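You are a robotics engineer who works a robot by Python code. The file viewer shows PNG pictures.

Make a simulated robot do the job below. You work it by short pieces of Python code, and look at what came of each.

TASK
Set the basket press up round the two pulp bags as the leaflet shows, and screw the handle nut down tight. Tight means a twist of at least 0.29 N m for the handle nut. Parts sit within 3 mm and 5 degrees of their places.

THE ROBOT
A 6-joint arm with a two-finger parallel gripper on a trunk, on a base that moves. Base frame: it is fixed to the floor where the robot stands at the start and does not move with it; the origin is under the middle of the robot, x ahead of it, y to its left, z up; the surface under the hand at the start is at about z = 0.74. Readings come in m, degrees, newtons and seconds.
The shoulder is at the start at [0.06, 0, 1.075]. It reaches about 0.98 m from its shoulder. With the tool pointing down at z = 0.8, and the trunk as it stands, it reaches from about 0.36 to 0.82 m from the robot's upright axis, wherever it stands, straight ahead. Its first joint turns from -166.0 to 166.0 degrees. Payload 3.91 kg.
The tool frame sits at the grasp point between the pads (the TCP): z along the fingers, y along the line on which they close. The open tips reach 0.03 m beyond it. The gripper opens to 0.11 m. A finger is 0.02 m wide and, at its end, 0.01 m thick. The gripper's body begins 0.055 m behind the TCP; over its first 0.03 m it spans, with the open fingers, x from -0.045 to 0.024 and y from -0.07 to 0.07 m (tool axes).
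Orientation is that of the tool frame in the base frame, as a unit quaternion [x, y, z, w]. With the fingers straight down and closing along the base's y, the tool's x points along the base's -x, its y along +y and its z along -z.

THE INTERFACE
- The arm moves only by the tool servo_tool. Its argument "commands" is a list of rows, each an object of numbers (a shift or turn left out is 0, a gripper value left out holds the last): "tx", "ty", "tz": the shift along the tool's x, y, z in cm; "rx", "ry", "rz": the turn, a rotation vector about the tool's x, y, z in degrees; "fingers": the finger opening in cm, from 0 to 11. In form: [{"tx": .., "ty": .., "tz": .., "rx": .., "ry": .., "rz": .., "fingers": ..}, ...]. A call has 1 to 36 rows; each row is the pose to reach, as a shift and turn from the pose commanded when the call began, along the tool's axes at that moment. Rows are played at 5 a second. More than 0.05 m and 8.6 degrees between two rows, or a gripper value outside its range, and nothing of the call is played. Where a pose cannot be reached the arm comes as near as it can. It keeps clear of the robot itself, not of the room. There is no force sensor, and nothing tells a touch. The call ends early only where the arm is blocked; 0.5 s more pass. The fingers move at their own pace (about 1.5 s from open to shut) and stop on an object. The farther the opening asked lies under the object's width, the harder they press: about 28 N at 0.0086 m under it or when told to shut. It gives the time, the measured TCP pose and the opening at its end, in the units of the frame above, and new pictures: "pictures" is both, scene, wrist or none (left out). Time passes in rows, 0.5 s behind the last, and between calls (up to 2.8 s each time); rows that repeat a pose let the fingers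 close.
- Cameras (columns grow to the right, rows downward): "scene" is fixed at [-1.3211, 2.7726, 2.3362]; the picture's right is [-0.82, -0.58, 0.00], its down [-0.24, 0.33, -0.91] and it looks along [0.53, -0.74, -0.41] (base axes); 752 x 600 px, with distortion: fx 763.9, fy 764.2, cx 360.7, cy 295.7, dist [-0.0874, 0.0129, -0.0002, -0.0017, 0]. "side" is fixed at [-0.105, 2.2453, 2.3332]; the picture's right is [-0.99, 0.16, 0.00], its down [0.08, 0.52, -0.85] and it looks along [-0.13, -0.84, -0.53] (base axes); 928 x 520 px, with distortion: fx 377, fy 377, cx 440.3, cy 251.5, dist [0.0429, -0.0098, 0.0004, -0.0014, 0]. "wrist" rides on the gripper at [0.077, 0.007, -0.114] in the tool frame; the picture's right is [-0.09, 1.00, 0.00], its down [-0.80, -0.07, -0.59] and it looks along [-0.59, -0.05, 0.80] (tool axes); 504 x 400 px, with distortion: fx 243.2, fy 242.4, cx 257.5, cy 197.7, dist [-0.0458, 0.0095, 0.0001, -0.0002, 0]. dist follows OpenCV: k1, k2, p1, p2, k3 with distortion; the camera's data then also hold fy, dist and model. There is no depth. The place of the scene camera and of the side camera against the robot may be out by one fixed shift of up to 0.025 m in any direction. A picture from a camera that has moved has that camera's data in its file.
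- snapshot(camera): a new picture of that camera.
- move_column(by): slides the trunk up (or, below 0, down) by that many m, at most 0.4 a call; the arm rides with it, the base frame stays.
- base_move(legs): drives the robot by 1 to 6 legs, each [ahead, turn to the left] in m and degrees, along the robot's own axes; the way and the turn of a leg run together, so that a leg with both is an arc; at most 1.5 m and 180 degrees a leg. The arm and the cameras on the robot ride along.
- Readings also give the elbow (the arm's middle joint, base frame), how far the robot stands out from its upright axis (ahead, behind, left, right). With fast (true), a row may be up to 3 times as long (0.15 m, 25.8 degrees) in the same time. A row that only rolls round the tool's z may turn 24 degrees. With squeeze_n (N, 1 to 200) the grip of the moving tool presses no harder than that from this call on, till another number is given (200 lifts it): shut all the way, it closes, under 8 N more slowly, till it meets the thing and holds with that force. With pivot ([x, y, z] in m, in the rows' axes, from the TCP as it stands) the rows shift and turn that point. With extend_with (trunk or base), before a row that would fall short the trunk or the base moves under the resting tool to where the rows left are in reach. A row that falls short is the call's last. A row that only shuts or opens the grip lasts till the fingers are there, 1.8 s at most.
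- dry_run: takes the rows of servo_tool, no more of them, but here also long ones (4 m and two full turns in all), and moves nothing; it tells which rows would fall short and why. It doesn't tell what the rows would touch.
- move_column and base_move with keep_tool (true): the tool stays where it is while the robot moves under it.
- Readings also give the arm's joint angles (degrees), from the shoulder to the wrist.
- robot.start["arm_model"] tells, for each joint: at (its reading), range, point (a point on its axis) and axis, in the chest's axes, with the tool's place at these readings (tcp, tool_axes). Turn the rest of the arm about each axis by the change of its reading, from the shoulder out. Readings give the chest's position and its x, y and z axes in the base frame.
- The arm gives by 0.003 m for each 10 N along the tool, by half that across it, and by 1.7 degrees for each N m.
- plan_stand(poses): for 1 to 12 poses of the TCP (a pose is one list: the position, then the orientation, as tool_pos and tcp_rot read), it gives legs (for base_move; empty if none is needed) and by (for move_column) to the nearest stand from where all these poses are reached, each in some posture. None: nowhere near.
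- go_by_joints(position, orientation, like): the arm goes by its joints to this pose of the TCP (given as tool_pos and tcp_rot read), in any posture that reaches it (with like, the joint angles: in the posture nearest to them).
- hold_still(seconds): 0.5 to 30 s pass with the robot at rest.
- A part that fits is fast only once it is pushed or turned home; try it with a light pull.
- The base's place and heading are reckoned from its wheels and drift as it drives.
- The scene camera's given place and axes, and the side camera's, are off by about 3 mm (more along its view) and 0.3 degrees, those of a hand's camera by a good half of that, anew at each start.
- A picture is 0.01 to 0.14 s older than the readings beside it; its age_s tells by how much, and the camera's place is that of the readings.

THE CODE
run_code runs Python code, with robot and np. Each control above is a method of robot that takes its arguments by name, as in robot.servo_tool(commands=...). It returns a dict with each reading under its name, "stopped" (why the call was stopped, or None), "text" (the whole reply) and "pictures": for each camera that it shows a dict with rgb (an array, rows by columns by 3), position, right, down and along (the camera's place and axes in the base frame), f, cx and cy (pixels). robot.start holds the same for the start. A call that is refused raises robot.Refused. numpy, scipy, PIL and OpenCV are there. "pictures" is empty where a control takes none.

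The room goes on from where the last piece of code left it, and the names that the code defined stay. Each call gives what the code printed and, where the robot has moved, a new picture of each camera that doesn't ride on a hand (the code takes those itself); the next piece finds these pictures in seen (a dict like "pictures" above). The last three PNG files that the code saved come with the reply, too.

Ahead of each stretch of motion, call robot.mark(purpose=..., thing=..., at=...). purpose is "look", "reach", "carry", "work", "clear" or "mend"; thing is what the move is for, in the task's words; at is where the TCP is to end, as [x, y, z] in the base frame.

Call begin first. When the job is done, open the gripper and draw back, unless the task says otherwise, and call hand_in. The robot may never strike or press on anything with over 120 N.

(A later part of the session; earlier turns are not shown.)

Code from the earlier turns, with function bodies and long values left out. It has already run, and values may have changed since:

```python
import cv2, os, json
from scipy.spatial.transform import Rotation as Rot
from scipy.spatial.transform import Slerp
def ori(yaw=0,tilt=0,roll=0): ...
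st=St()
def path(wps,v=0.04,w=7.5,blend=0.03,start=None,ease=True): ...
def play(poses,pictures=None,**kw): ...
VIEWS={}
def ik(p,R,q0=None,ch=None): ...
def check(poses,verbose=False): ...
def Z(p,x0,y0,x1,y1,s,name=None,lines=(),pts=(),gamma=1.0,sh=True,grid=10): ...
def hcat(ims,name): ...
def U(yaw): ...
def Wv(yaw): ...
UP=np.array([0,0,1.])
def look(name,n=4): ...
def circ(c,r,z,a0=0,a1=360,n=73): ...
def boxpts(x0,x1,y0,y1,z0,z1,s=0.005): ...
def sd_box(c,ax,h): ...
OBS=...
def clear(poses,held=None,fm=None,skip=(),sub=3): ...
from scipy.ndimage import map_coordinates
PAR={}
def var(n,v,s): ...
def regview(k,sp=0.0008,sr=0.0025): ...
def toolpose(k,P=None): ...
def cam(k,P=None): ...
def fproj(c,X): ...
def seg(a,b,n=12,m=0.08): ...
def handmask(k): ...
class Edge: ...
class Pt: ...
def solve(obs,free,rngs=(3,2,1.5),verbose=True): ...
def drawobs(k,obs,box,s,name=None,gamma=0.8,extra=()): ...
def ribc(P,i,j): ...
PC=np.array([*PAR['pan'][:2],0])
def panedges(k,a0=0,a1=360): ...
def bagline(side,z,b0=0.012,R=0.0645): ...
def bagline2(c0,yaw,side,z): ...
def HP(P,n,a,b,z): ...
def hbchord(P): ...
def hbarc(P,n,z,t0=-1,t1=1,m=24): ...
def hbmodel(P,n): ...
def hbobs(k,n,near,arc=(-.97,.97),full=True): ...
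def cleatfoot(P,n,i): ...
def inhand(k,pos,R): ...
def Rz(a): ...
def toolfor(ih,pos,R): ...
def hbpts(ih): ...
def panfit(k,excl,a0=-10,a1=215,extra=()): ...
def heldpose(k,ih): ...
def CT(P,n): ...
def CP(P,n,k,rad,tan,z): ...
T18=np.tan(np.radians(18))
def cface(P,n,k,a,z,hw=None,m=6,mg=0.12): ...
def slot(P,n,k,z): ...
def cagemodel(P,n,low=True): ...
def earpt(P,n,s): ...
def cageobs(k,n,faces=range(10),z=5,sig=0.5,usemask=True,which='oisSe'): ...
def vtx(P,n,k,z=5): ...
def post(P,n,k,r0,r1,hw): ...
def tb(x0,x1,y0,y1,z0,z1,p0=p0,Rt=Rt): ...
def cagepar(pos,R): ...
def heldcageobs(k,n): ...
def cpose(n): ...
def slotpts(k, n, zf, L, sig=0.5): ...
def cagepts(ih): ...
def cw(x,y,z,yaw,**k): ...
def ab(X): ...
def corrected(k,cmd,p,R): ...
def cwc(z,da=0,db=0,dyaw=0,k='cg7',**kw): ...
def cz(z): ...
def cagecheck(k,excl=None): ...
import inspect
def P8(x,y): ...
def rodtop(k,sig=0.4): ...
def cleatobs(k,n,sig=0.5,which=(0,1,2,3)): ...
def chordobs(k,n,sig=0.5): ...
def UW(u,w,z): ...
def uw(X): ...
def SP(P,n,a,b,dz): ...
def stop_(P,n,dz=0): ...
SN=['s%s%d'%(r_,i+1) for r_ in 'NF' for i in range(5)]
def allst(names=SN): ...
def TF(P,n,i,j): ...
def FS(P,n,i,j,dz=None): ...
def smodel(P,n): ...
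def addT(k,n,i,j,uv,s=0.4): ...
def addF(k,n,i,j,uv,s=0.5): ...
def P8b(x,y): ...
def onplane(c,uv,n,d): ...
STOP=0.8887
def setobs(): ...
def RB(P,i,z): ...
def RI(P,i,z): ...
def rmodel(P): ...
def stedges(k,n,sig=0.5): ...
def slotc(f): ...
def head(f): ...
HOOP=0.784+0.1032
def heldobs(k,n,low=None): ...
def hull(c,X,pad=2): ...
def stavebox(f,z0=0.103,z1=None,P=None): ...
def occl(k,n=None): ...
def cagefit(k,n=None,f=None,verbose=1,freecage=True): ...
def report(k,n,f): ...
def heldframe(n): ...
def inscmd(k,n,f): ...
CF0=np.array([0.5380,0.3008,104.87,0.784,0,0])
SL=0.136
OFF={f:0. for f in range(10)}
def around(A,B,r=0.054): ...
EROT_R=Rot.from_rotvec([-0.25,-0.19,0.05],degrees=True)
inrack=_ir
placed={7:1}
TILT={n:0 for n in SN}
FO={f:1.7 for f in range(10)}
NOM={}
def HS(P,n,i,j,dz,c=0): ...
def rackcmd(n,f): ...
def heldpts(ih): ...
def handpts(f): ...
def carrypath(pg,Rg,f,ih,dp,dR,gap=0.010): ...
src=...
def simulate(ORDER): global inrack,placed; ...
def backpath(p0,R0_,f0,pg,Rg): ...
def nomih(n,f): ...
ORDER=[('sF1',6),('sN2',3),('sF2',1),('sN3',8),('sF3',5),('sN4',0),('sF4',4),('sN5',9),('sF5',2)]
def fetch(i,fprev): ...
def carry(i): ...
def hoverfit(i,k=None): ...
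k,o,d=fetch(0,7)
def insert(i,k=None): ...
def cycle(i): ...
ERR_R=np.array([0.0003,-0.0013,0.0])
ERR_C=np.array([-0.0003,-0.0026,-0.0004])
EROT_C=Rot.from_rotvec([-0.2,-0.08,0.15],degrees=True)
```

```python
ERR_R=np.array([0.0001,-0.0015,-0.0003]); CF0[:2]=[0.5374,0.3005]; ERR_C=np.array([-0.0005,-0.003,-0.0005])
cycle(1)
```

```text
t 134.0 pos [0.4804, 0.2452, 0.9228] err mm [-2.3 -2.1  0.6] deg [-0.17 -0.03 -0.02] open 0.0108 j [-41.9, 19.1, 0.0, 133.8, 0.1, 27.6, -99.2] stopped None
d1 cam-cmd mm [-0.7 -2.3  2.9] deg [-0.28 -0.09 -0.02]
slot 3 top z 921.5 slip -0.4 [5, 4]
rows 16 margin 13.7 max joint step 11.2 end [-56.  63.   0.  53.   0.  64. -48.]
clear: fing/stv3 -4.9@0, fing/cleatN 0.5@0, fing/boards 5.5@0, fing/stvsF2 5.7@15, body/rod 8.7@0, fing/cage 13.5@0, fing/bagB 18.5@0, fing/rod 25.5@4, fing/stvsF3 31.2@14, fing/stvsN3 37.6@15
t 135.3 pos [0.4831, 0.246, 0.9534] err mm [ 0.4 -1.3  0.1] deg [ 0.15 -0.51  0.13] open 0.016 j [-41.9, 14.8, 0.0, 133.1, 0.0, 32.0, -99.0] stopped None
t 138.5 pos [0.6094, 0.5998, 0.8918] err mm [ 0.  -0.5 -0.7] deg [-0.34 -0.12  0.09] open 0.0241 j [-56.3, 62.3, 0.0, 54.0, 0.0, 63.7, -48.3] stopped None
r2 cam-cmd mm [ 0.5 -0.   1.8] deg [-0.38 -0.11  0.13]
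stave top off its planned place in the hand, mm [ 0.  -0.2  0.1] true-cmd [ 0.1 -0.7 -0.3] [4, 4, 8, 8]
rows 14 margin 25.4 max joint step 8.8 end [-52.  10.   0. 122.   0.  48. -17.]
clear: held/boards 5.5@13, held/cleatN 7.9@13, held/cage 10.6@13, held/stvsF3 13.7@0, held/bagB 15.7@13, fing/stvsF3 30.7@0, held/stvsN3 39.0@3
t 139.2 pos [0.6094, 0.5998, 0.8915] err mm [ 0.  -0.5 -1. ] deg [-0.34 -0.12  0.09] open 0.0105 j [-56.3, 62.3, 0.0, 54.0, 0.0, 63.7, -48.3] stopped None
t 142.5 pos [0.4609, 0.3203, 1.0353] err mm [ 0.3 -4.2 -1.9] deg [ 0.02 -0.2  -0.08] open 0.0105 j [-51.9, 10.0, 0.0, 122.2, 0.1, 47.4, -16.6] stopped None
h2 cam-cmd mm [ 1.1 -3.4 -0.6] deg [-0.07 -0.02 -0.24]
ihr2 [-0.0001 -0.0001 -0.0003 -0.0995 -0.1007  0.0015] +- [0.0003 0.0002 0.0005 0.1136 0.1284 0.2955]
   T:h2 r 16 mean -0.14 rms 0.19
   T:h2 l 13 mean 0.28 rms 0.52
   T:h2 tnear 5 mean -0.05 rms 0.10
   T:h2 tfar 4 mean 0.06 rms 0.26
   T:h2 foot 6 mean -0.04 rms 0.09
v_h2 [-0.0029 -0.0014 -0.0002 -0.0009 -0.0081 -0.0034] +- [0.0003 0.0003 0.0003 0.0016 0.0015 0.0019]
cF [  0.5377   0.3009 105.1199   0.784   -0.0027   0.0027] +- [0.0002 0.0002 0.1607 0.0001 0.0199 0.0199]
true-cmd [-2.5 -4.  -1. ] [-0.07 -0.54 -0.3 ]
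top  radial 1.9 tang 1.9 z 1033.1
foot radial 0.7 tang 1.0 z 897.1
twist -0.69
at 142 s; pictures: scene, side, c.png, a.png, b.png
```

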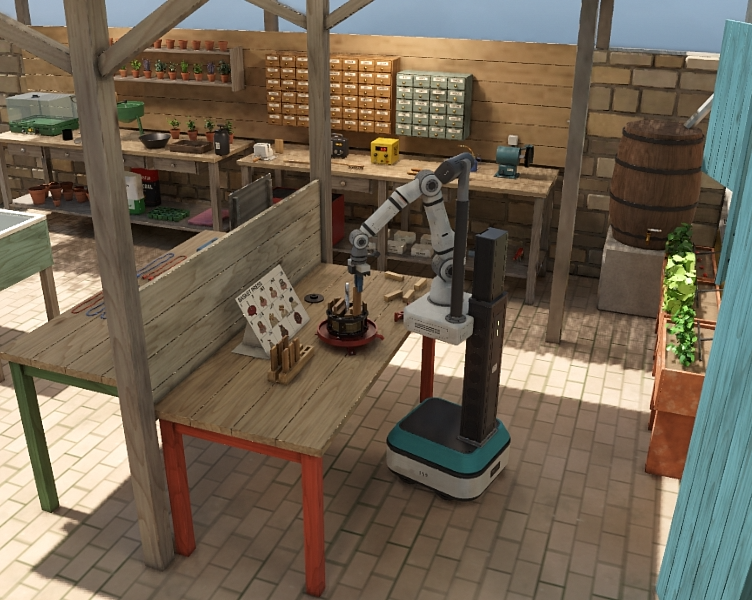

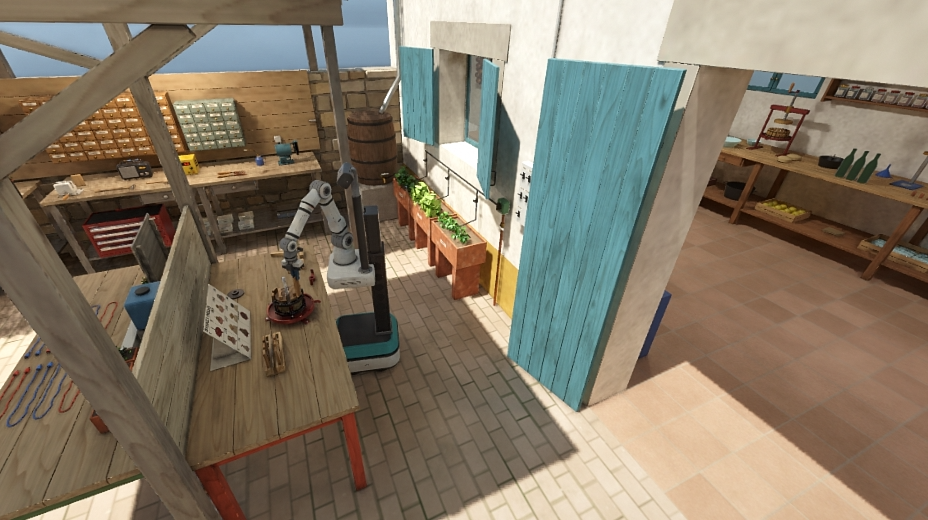

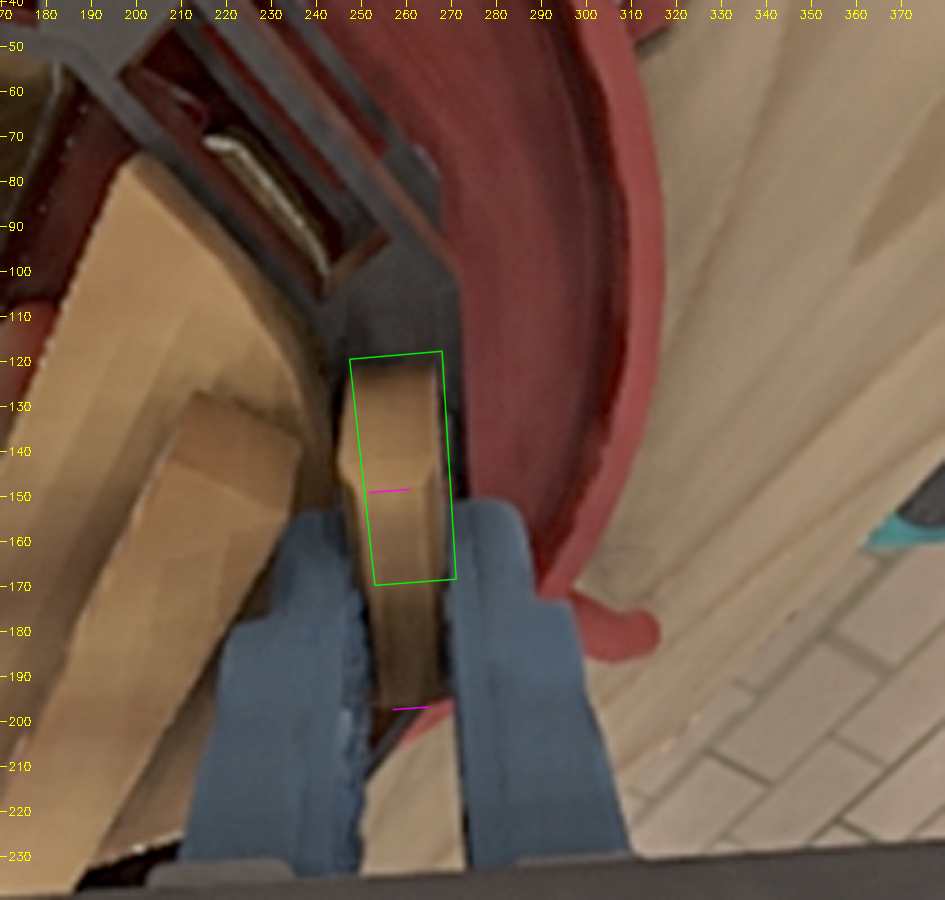

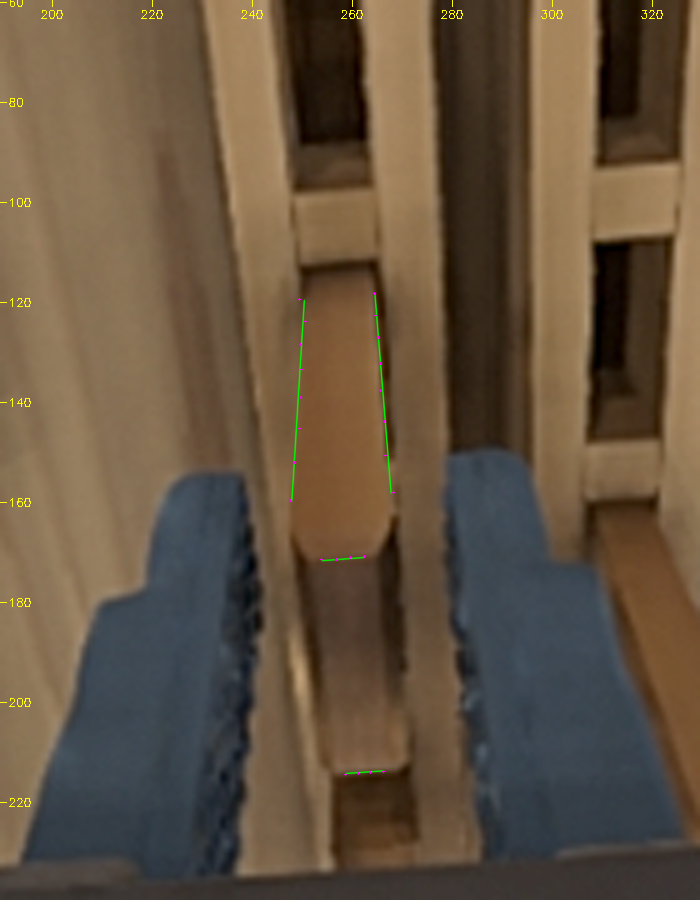

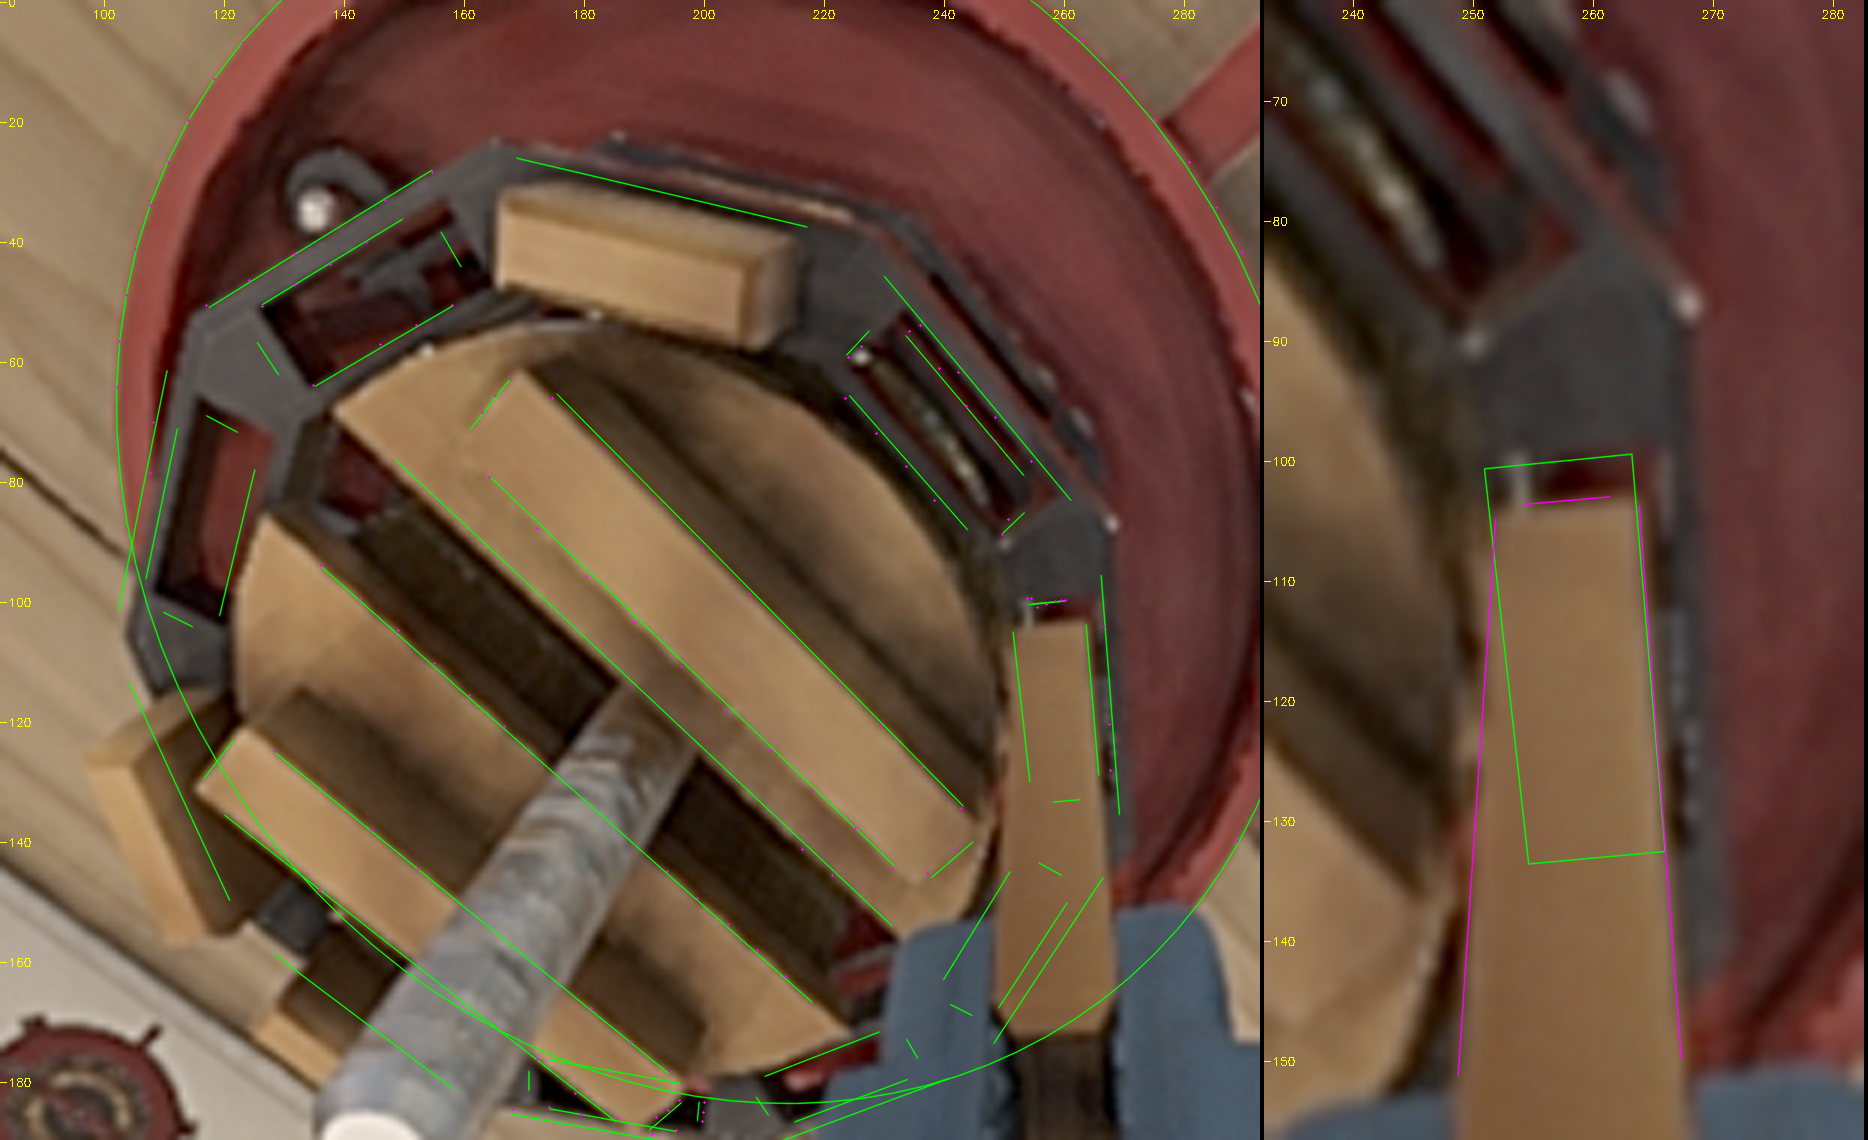

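```python
k='h2'; regview(k); c=cam(k)
Z(c,85,0,305,230,5.5,'a.png',gamma=0.65,grid=10)
Z(c,85,0,305,230,5.5,'b.png',gamma=0.65,grid=10,lines=cagemodel(PAR,'cF',low=False)+[circ(PC,0.1356,0.8024),circ(PC,0.006,1.0184)]+list(hbmodel(PAR,'hN'))+list(hbmodel(PAR,'hF')))
```

```text
at 142 s; pictures: a.png, b.png
```

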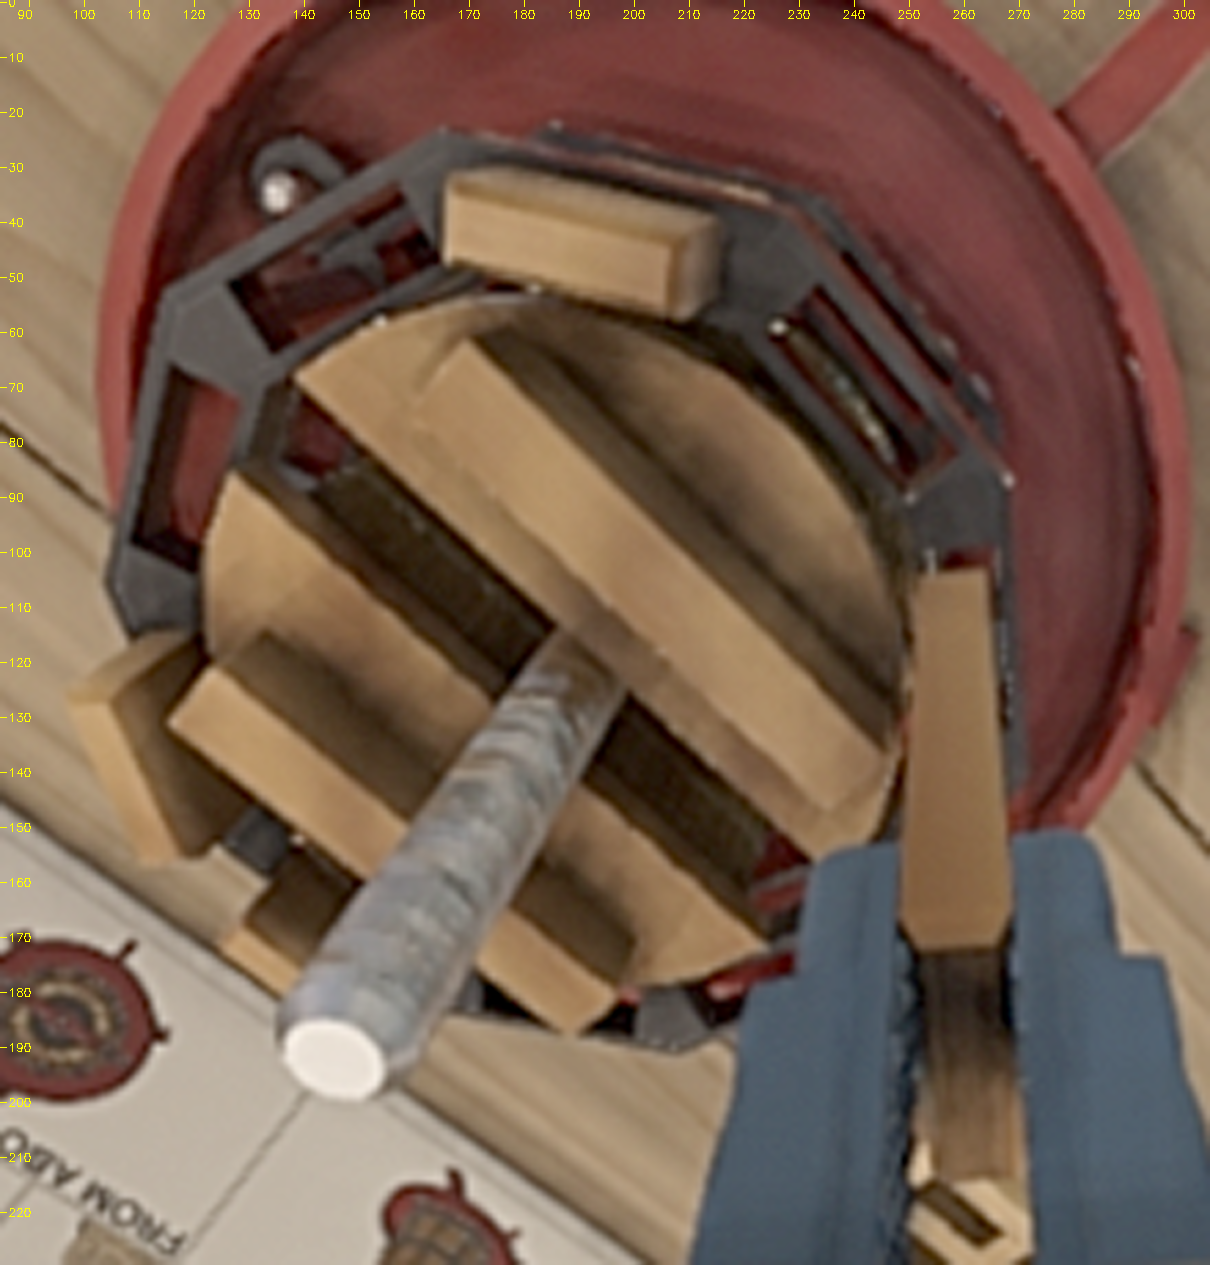

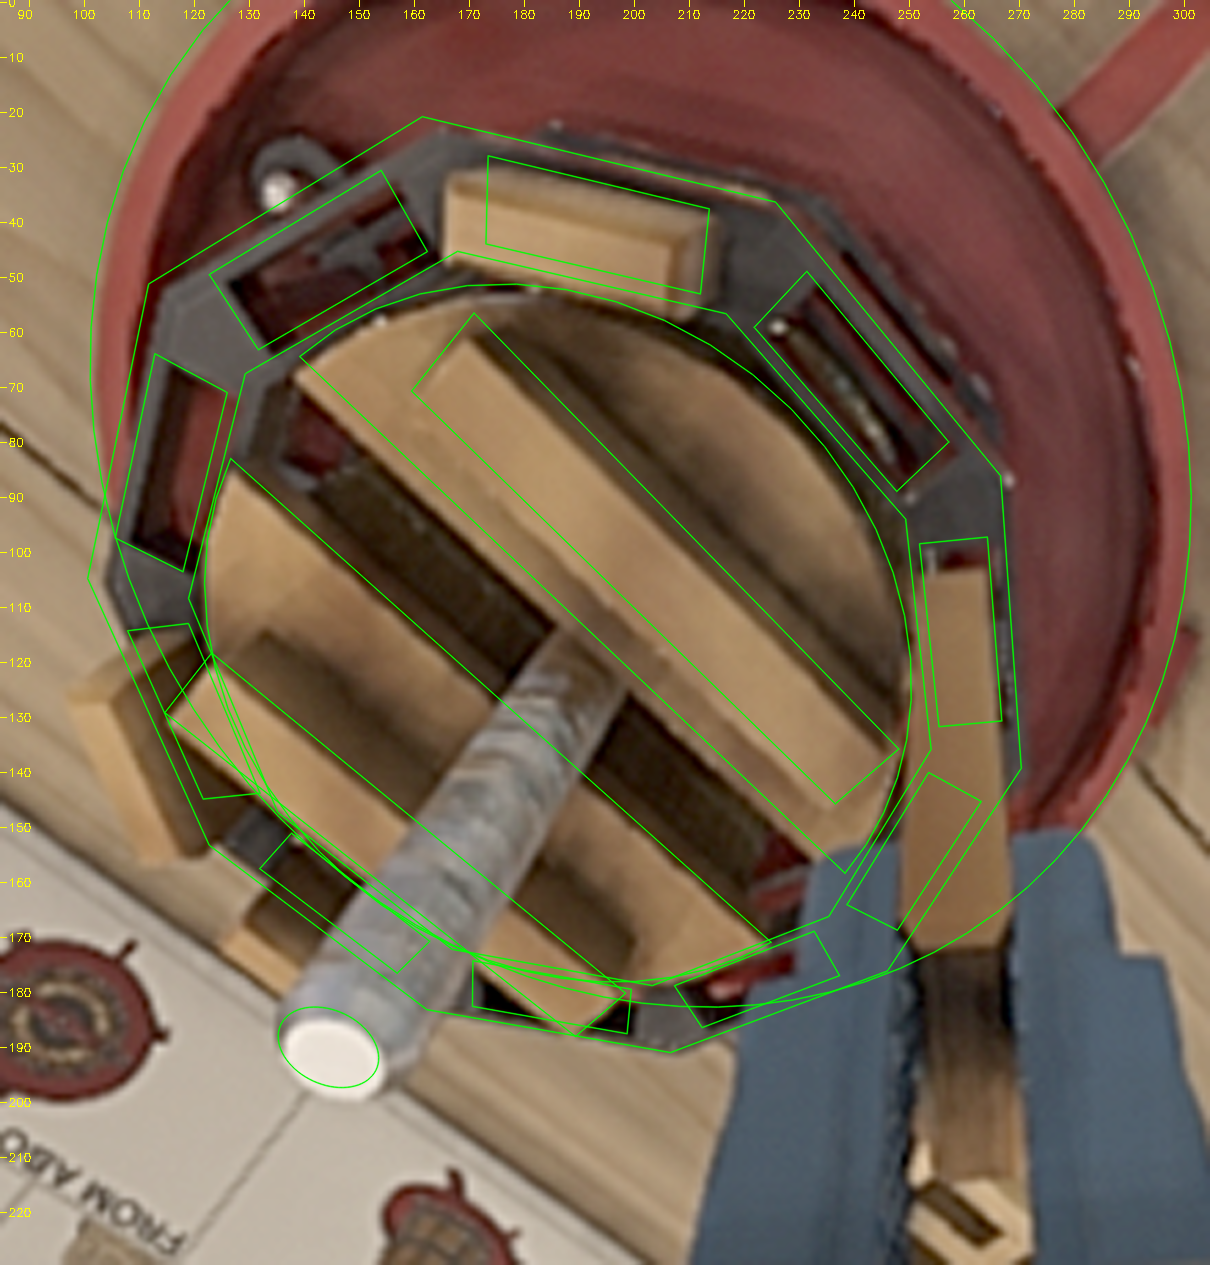

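```python
def hooppts():
    g=PAR['cg']; S=[];N=[]
    for f in range(10):
        c_,s_=np.cos(np.radians(18+36*f)),np.sin(np.radians(18+36*f))
        for r in np.arange(0.0712,0.0925,0.001):
            for t in np.arange(-r*T18,r*T18,0.0012):
                inslot=g[2]<r<g[1] and abs(t)<g[4]; solid=(not inslot) and r<g[0]
                if inslot and (g[2]+0.003<r<g[1]-0.003 and abs(t)<g[4]-0.003): continue
                if inslot and f in placed: continue
                (S if solid else N).append([r*c_-t*s_,r*s_+t*c_,g[5]])
    return np.array(S),np.array(N)
def hoopsearch(k,excl,rng=0.003):
    p=VIEWS[k]; c=cam(k); im=cv2.GaussianBlur(p['rgb'].astype(np.float32),(0,0),0.5); L=im.mean(2)
    G=np.exp(-((im[...,0]-im[...,2])/(0.22*L+2))**2)*np.clip((L-10)/8,0,1)*np.clip((130-L)/30,0,1)
    m=handmask(k)
    for poly in excl: cv2.fillPoly(m,[np.array(poly,np.int32)],255)
    m=cv2.dilate(m,np.ones((3,3),np.uint8)); P=dict(PAR); sets=[]
    o,M=CT(PAR,'cF')
    for X in hooppts():
        uv=fproj(c,o+X@M.T); ok=(uv[:,0]>5)&(uv[:,0]<498)&(uv[:,1]>5)&(uv[:,1]<235); ii=np.clip(uv.round().astype(int),0,[503,399]); ok&=m[ii[:,1],ii[:,0]]==0; sets.append(X[ok])
    def sc(d):
        P['t']=PAR['cF']+[d[0],d[1],d[2],0,0,0]; o,M=CT(P,'t'); v=[]
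        for X in sets:
            uv=fproj(c,o+X@M.T); v.append(map_coordinates(G,[uv[:,1],uv[:,0]],order=1,mode='nearest').mean())
        return v[0]-v[1]
    best=max(((sc((a,b,t)),a,b,t) for a in np.arange(-rng,rng+1e-6,0.001) for b in np.arange(-rng,rng+1e-6,0.001) for t in(-1.2,-0.6,0,0.6,1.2)))
    from scipy.optimize import minimize
    x0=np.array([best[1]*1000,best[2]*1000,best[3]]); s=minimize(lambda x:-sc((x[0]/1000,x[1]/1000,x[2])),x0,method='Nelder-Mead',options=dict(initial_simplex=np.vstack([x0,x0+np.eye(3)*0.4]),xatol=0.03,fatol=1e-4))
    print('hoop search',s.x.round(2),round(-s.fun,3),[len(x) for x in sets]); return PAR['cF']+[s.x[0]/1000,s.x[1]/1000,s.x[2],0,0,0]
def rodcentre(k):
    """centre of the spindle's flat top, by a disc-against-ring match"""
    c=cam(k); L=VIEWS[k]['lab'].mean(2); A=fproj(c,circ(PC,0.0050,1.0184,n=25)); B=fproj(c,circ(PC,0.0066,1.0184,n=25)); u0=fproj(c,np.r_[PC[:2],1.0184][None])[0]
    if not(15<u0[0]<490 and 15<u0[1]<215): return None
    s=lambda U_,d:map_coordinates(L,[U_[:,1]+d[1],U_[:,0]+d[0]],order=1)
    best=max((np.sqrt(np.abs(s(A,(a,b))-s(B,(a,b)))).mean()-0.25*np.sqrt(s(A,(a,b)).var())/2,a,b) for a in np.arange(-7,7.1,.25) for b in np.arange(-7,7.1,.25))
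    return u0+best[1:]
def cagefit(k,n=None,f=None,verbose=1,freecage=True):
    E=occl(k,n); up=E['rod']+E['held']+E['staves']
    o=[Edge(k,lambda P,c:circ(P['pan'],P['rim'][0],P['rim'][2],0,360,90),name='rim',sig=0.7,excl=up+E['cage'],thr=4)]
    rc=rodcentre(k)
    if rc is not None: o.append(Pt(k,lambda P,c:np.r_[P['pan'][:2],P['rod'][1]],rc,0.6,'rodtop'))
    solve(o,['v_'+k],rngs=(4,2.5),verbose=0)
    E=occl(k,n); up=E['rod']+E['held']+E['staves']
    ob=[]
    for b in('hN','hF'):
        var(b,PAR[b],[0.001,0.001,1,0.0003])
        for e in cleatobs(k,b,0.7)+chordobs(k,b,0.7): e.excl=up; ob.append(e)
    var('cF',hoopsearch(k,up+E['boards']),[0.0005,0.0005,0.3,0.0001,0.02,0.02])
    oc=cageobs(k,'cF',faces=[g for g in range(10) if g not in placed],sig=0.6,which='Sse')+cageobs(k,'cF',sig=0.8,which='o')
    for e in oc: e.excl=up+E['boards']
    if f is not None:
        t=1 if U(head(f))@Wv(PAR['cF'][2]+18+36*f)<0 else -1
        oc.append(Edge(k,lambda P,c:seg(CP(P,'cF',f,P['cg'][1],t*P['cg'][4],P['cg'][5]),CP(P,'cF',f,P['cg'][2],t*P['cg'][4],P['cg'][5]),5,.25),name='end',sig=0.6,usemask=False,thr=4))
    solve(ob,['hN','hF'],rngs=(3,2),verbose=0)
    solve(o+oc+ob,['v_'+k,'cF','hN','hF'],rngs=(1.5,1.25),verbose=0)
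    print('cage',ab(np.r_[PAR['cF'][:2],0.784]),PAR['cF'][2].round(2),'hN',ab(np.r_[PAR['hN'][:2],PAR['hN'][3]]),PAR['hN'][2].round(1),'hF',ab(np.r_[PAR['hF'][:2],PAR['hF'][3]]),PAR['hF'][2].round(1))
    return o+oc+ob
def showfit(k,m,f,oc,oh):
    print('true-cmd',((toolpose(k)[0]-st.p)*1000).round(1),(toolpose(k)[1]*st.R.inv()).as_rotvec(degrees=True).round(2)); report(k,m,f)
    c=cam(k); u,v=fproj(c,(slotc(f)+UP*HOOP)[None])[0].astype(int); x0=int(np.clip(fproj(c,(PC*[1,1,0]+UP*HOOP)[None])[0,0]-105,0,294))
    a=drawobs(k,oc,(x0,0,x0+210,205),6,gamma=0.7)
    y0=max(0,v-55); pt,Rt=toolpose(k)
    L=[slot(PAR,'cF',f,PAR['cg'][5])]+[(pt+Rt.apply(e.fn(PAR,None)),(255,0,255)) for e in oh]
    b=Z(c,u-25,y0,u+25,y0+95,12,gamma=0.7,lines=L); hcat([a,b],'b.png')
def hoverfit(i,k=None):
    n,f=ORDER[i]; m='ihr%d'%i
    k=k or 'h%d'%i; p=look(k); p['open']=st.last['opening']; regview(k)
    oh=heldobs(k,m); solve(oh,[m],rngs=(4,2,1.5),verbose=2)
    oc=cagefit(k,m,f); showfit(k,m,f,oc,oh); return oc
k='h2'; regview(k); oc=cagefit(k,'ihr2',1); oh=heldobs(k,'ihr2'); showfit(k,'ihr2',1,oc,oh)
```

```text
hoop search [-1.3   0.62 -0.28] 0.377 [1688, 1926]
cage [  0.3   0.6 784. ] 104.82 hN [ -1.3  -2.  880.2] 195.9 hF [ -0.8  -1.2 881.4] 15.2
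true-cmd [-0.2 -3.8 -0.5] [-0.11 -0.13 -0.18]
top  radial -1.7 tang 1.4 z 1033.5
foot radial -2.0 tang 0.9 z 897.5
twist -0.27
at 142 s; pictures: b.png
```

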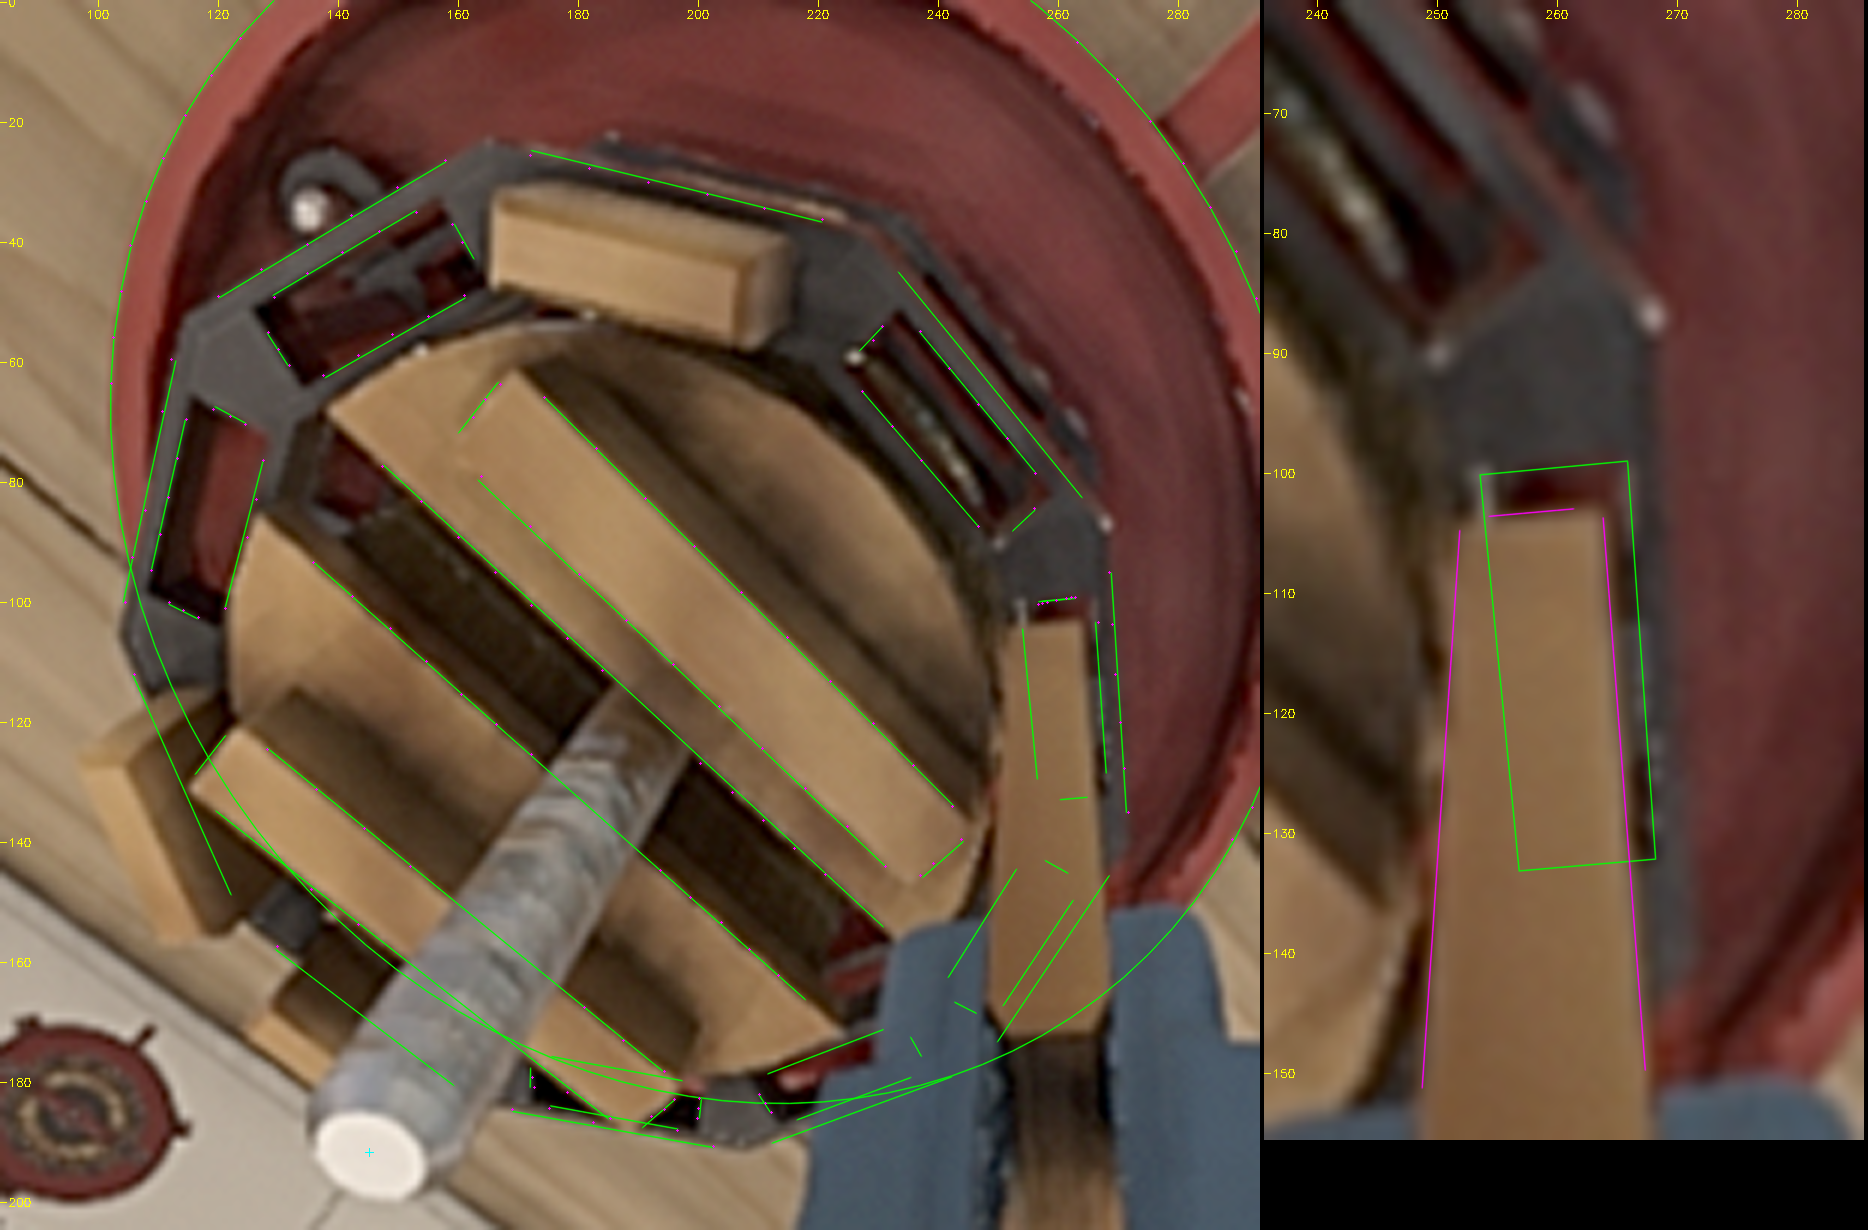

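```python
def fetch(i,fprev):
    n,f=ORDER[i]; setobs(); pg,Rg=rackcmd(n,f); fo=FO[fprev]
    a,b=leave(fo,pg,Rg)
    robot.mark(purpose='reach',thing='stave',at=[float(x) for x in pg])
    play(b)
    k='r%d'%i; p=look(k); p['open']=st.last['opening']; regview(k)
    o=stedges(k,n); solve(o,['v_'+k,n],rngs=(3,2,1.5),verbose=0)
    ih=nomih(n,f); m='ih'+k; NOM[m]=(ih[0],ih[1].as_matrix())
    d=ih[1].inv().apply(inhand(k,SP(PAR,n,0,0,0),Rot.identity())[0]-ih[0]); print('stave top off its planned place in the hand, mm',(d*1000).round(1),'true-cmd',((toolpose(k)[0]-st.p)*1000).round(1),[len(e.idx) for e in o])
    var(m,[d[0],0,d[2],0,0,0],[0.0008,0.0006,0.0007,0.3,0.4,0.3])
    return k,o,d
def outdir(p): d=(np.array(p)-[0.21,0,0])*[1,1,0]; return d/np.linalg.norm(d)
def leave(fo,pg,Rg):
    p1=st.p+0.001*UP-0.0018*outdir(st.p)
    a,b=backpath(p1,st.R,fo,pg,Rg); check(a+b); clear(a+b,fm=None)
    robot.mark(purpose='clear',thing='stave',at=[float(x) for x in a[-1][0]])
    play([(st.p,st.R,fo)]+a); return a,b
def setboards():
    for b,nm in(('hN','cleatN'),('hF','cleatF')):
        t=PAR[b][2]; OBS[nm]=sd_box(HP(PAR,b,0,0.0385,0.025),[U(t),Wv(t),UP],[0.0082,0.048,0.0125])
setboards()
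ERR_C=np.array([-0.0003,-0.0032,-0.0005])
cycle(2)
```

```text
t 145.1 pos [0.4589, 0.3235, 0.9241] err mm [-0.6 -2.9  1.9] deg [ 0.07 -0.03  0.06] open 0.0105 j [-52.2, 22.8, 0.0, 127.0, 0.3, 30.2, -17.1] stopped None
d2 cam-cmd mm [ 0.5 -3.4  1.8] deg [-0.03 -0.12  0.05]
slot 1 top z 920.9 slip -0.0 [5, 4]
rows 13 margin 20.5 max joint step 11.3 end [-62.  63.   0.  54.   0.  64. -43.]
clear: fing/stv1 -5.0@0, fing/cleatN 5.3@0, fing/stvsN3 5.7@12, fing/boards 5.7@0, fing/cage 13.7@0, body/rod 14.1@0, fing/bagB 18.7@0, fing/stvsF3 21.0@12, fing/stvsN4 31.2@12, fing/stvsF4 37.3@12
t 146.4 pos [0.46, 0.3226, 0.9556] err mm [ 1.5 -2.4 -0. ] deg [ 0.07 -0.03  0.06] open 0.0157 j [-52.2, 18.6, 0.0, 126.3, 0.2, 35.0, -17.0] stopped None
t 149.0 pos [0.546, 0.6367, 0.8902] err mm [-0.7 -0.3 -2.3] deg [-0.16 -0.26 -0.07] open 0.0239 j [-62.0, 62.2, 0.0, 54.4, 0.0, 63.4, -42.4] stopped None
r3 cam-cmd mm [-0.3 -0.7  0.8] deg [-0.26 -0.13 -0.02]
stave top off its planned place in the hand, mm [ 0.1  0.  -0.2] true-cmd [-0.2 -0.8 -0.5] [0, 0, 7, 8]
rows 14 margin 44.2 max joint step 7.7 end [-43.  25.   0. 100.   0.  55. -98.]
clear: held/boards 7.4@13, held/cleatF 9.7@13, held/cage 10.6@13, held/stvsN4 13.8@0, held/stv7 14.7@13, held/bagA 15.7@13, fing/stvsF3 27.7@0, fing/stvsN4 30.7@0, held/stvsF3 39.2@0
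t 149.8 pos [0.5457, 0.6356, 0.8927] err mm [-1.  -1.4  0.2] deg [-0.16 -0.26 -0.07] open 0.0107 j [-62.0, 62.1, 0.0, 54.4, 0.0, 63.5, -42.4] stopped None
t 153.1 pos [0.5926, 0.3588, 1.0345] err mm [-0.1 -2.3 -2.5] deg [-0.17 -0.33  0.07] open 0.0107 j [-43.1, 24.5, 0.0, 100.8, -0.1, 54.5, -97.6] stopped None
h3 cam-cmd mm [ 1.2 -0.2 -2.1] deg [-0.25 -0.31  0.09]
ihr3 [-0.0003 -0.0001 -0.0004 -0.2151  0.0588  0.0265] +- [0.0003 0.0002 0.0005 0.1148 0.1309 0.2955]
   T:h3 r 16 mean -0.40 rms 0.44
   T:h3 l 16 mean 0.39 rms 0.42
   T:h3 tnear 5 mean -0.21 rms 0.21
   T:h3 tfar 5 mean 0.44 rms 0.45
   T:h3 foot 6 mean -0.13 rms 0.17
hoop search [1.73 0.59 0.1 ] 0.474 [1579, 1742]
cage [  0.3  -1.4 784. ] 104.86 hN [ -1.3   0.1 880.3] 195.7 hF [ -0.2   0.  881.5] 15.4
true-cmd [ 1.7 -2.6 -1.7] [-0.3  -0.24  0.17]
top  radial 0.2 tang 0.3 z 1032.2
foot radial 0.1 tang 0.4 z 896.2
twist -0.04
at 153 s; pictures: scene, side, c.png, a.png, b.png
```

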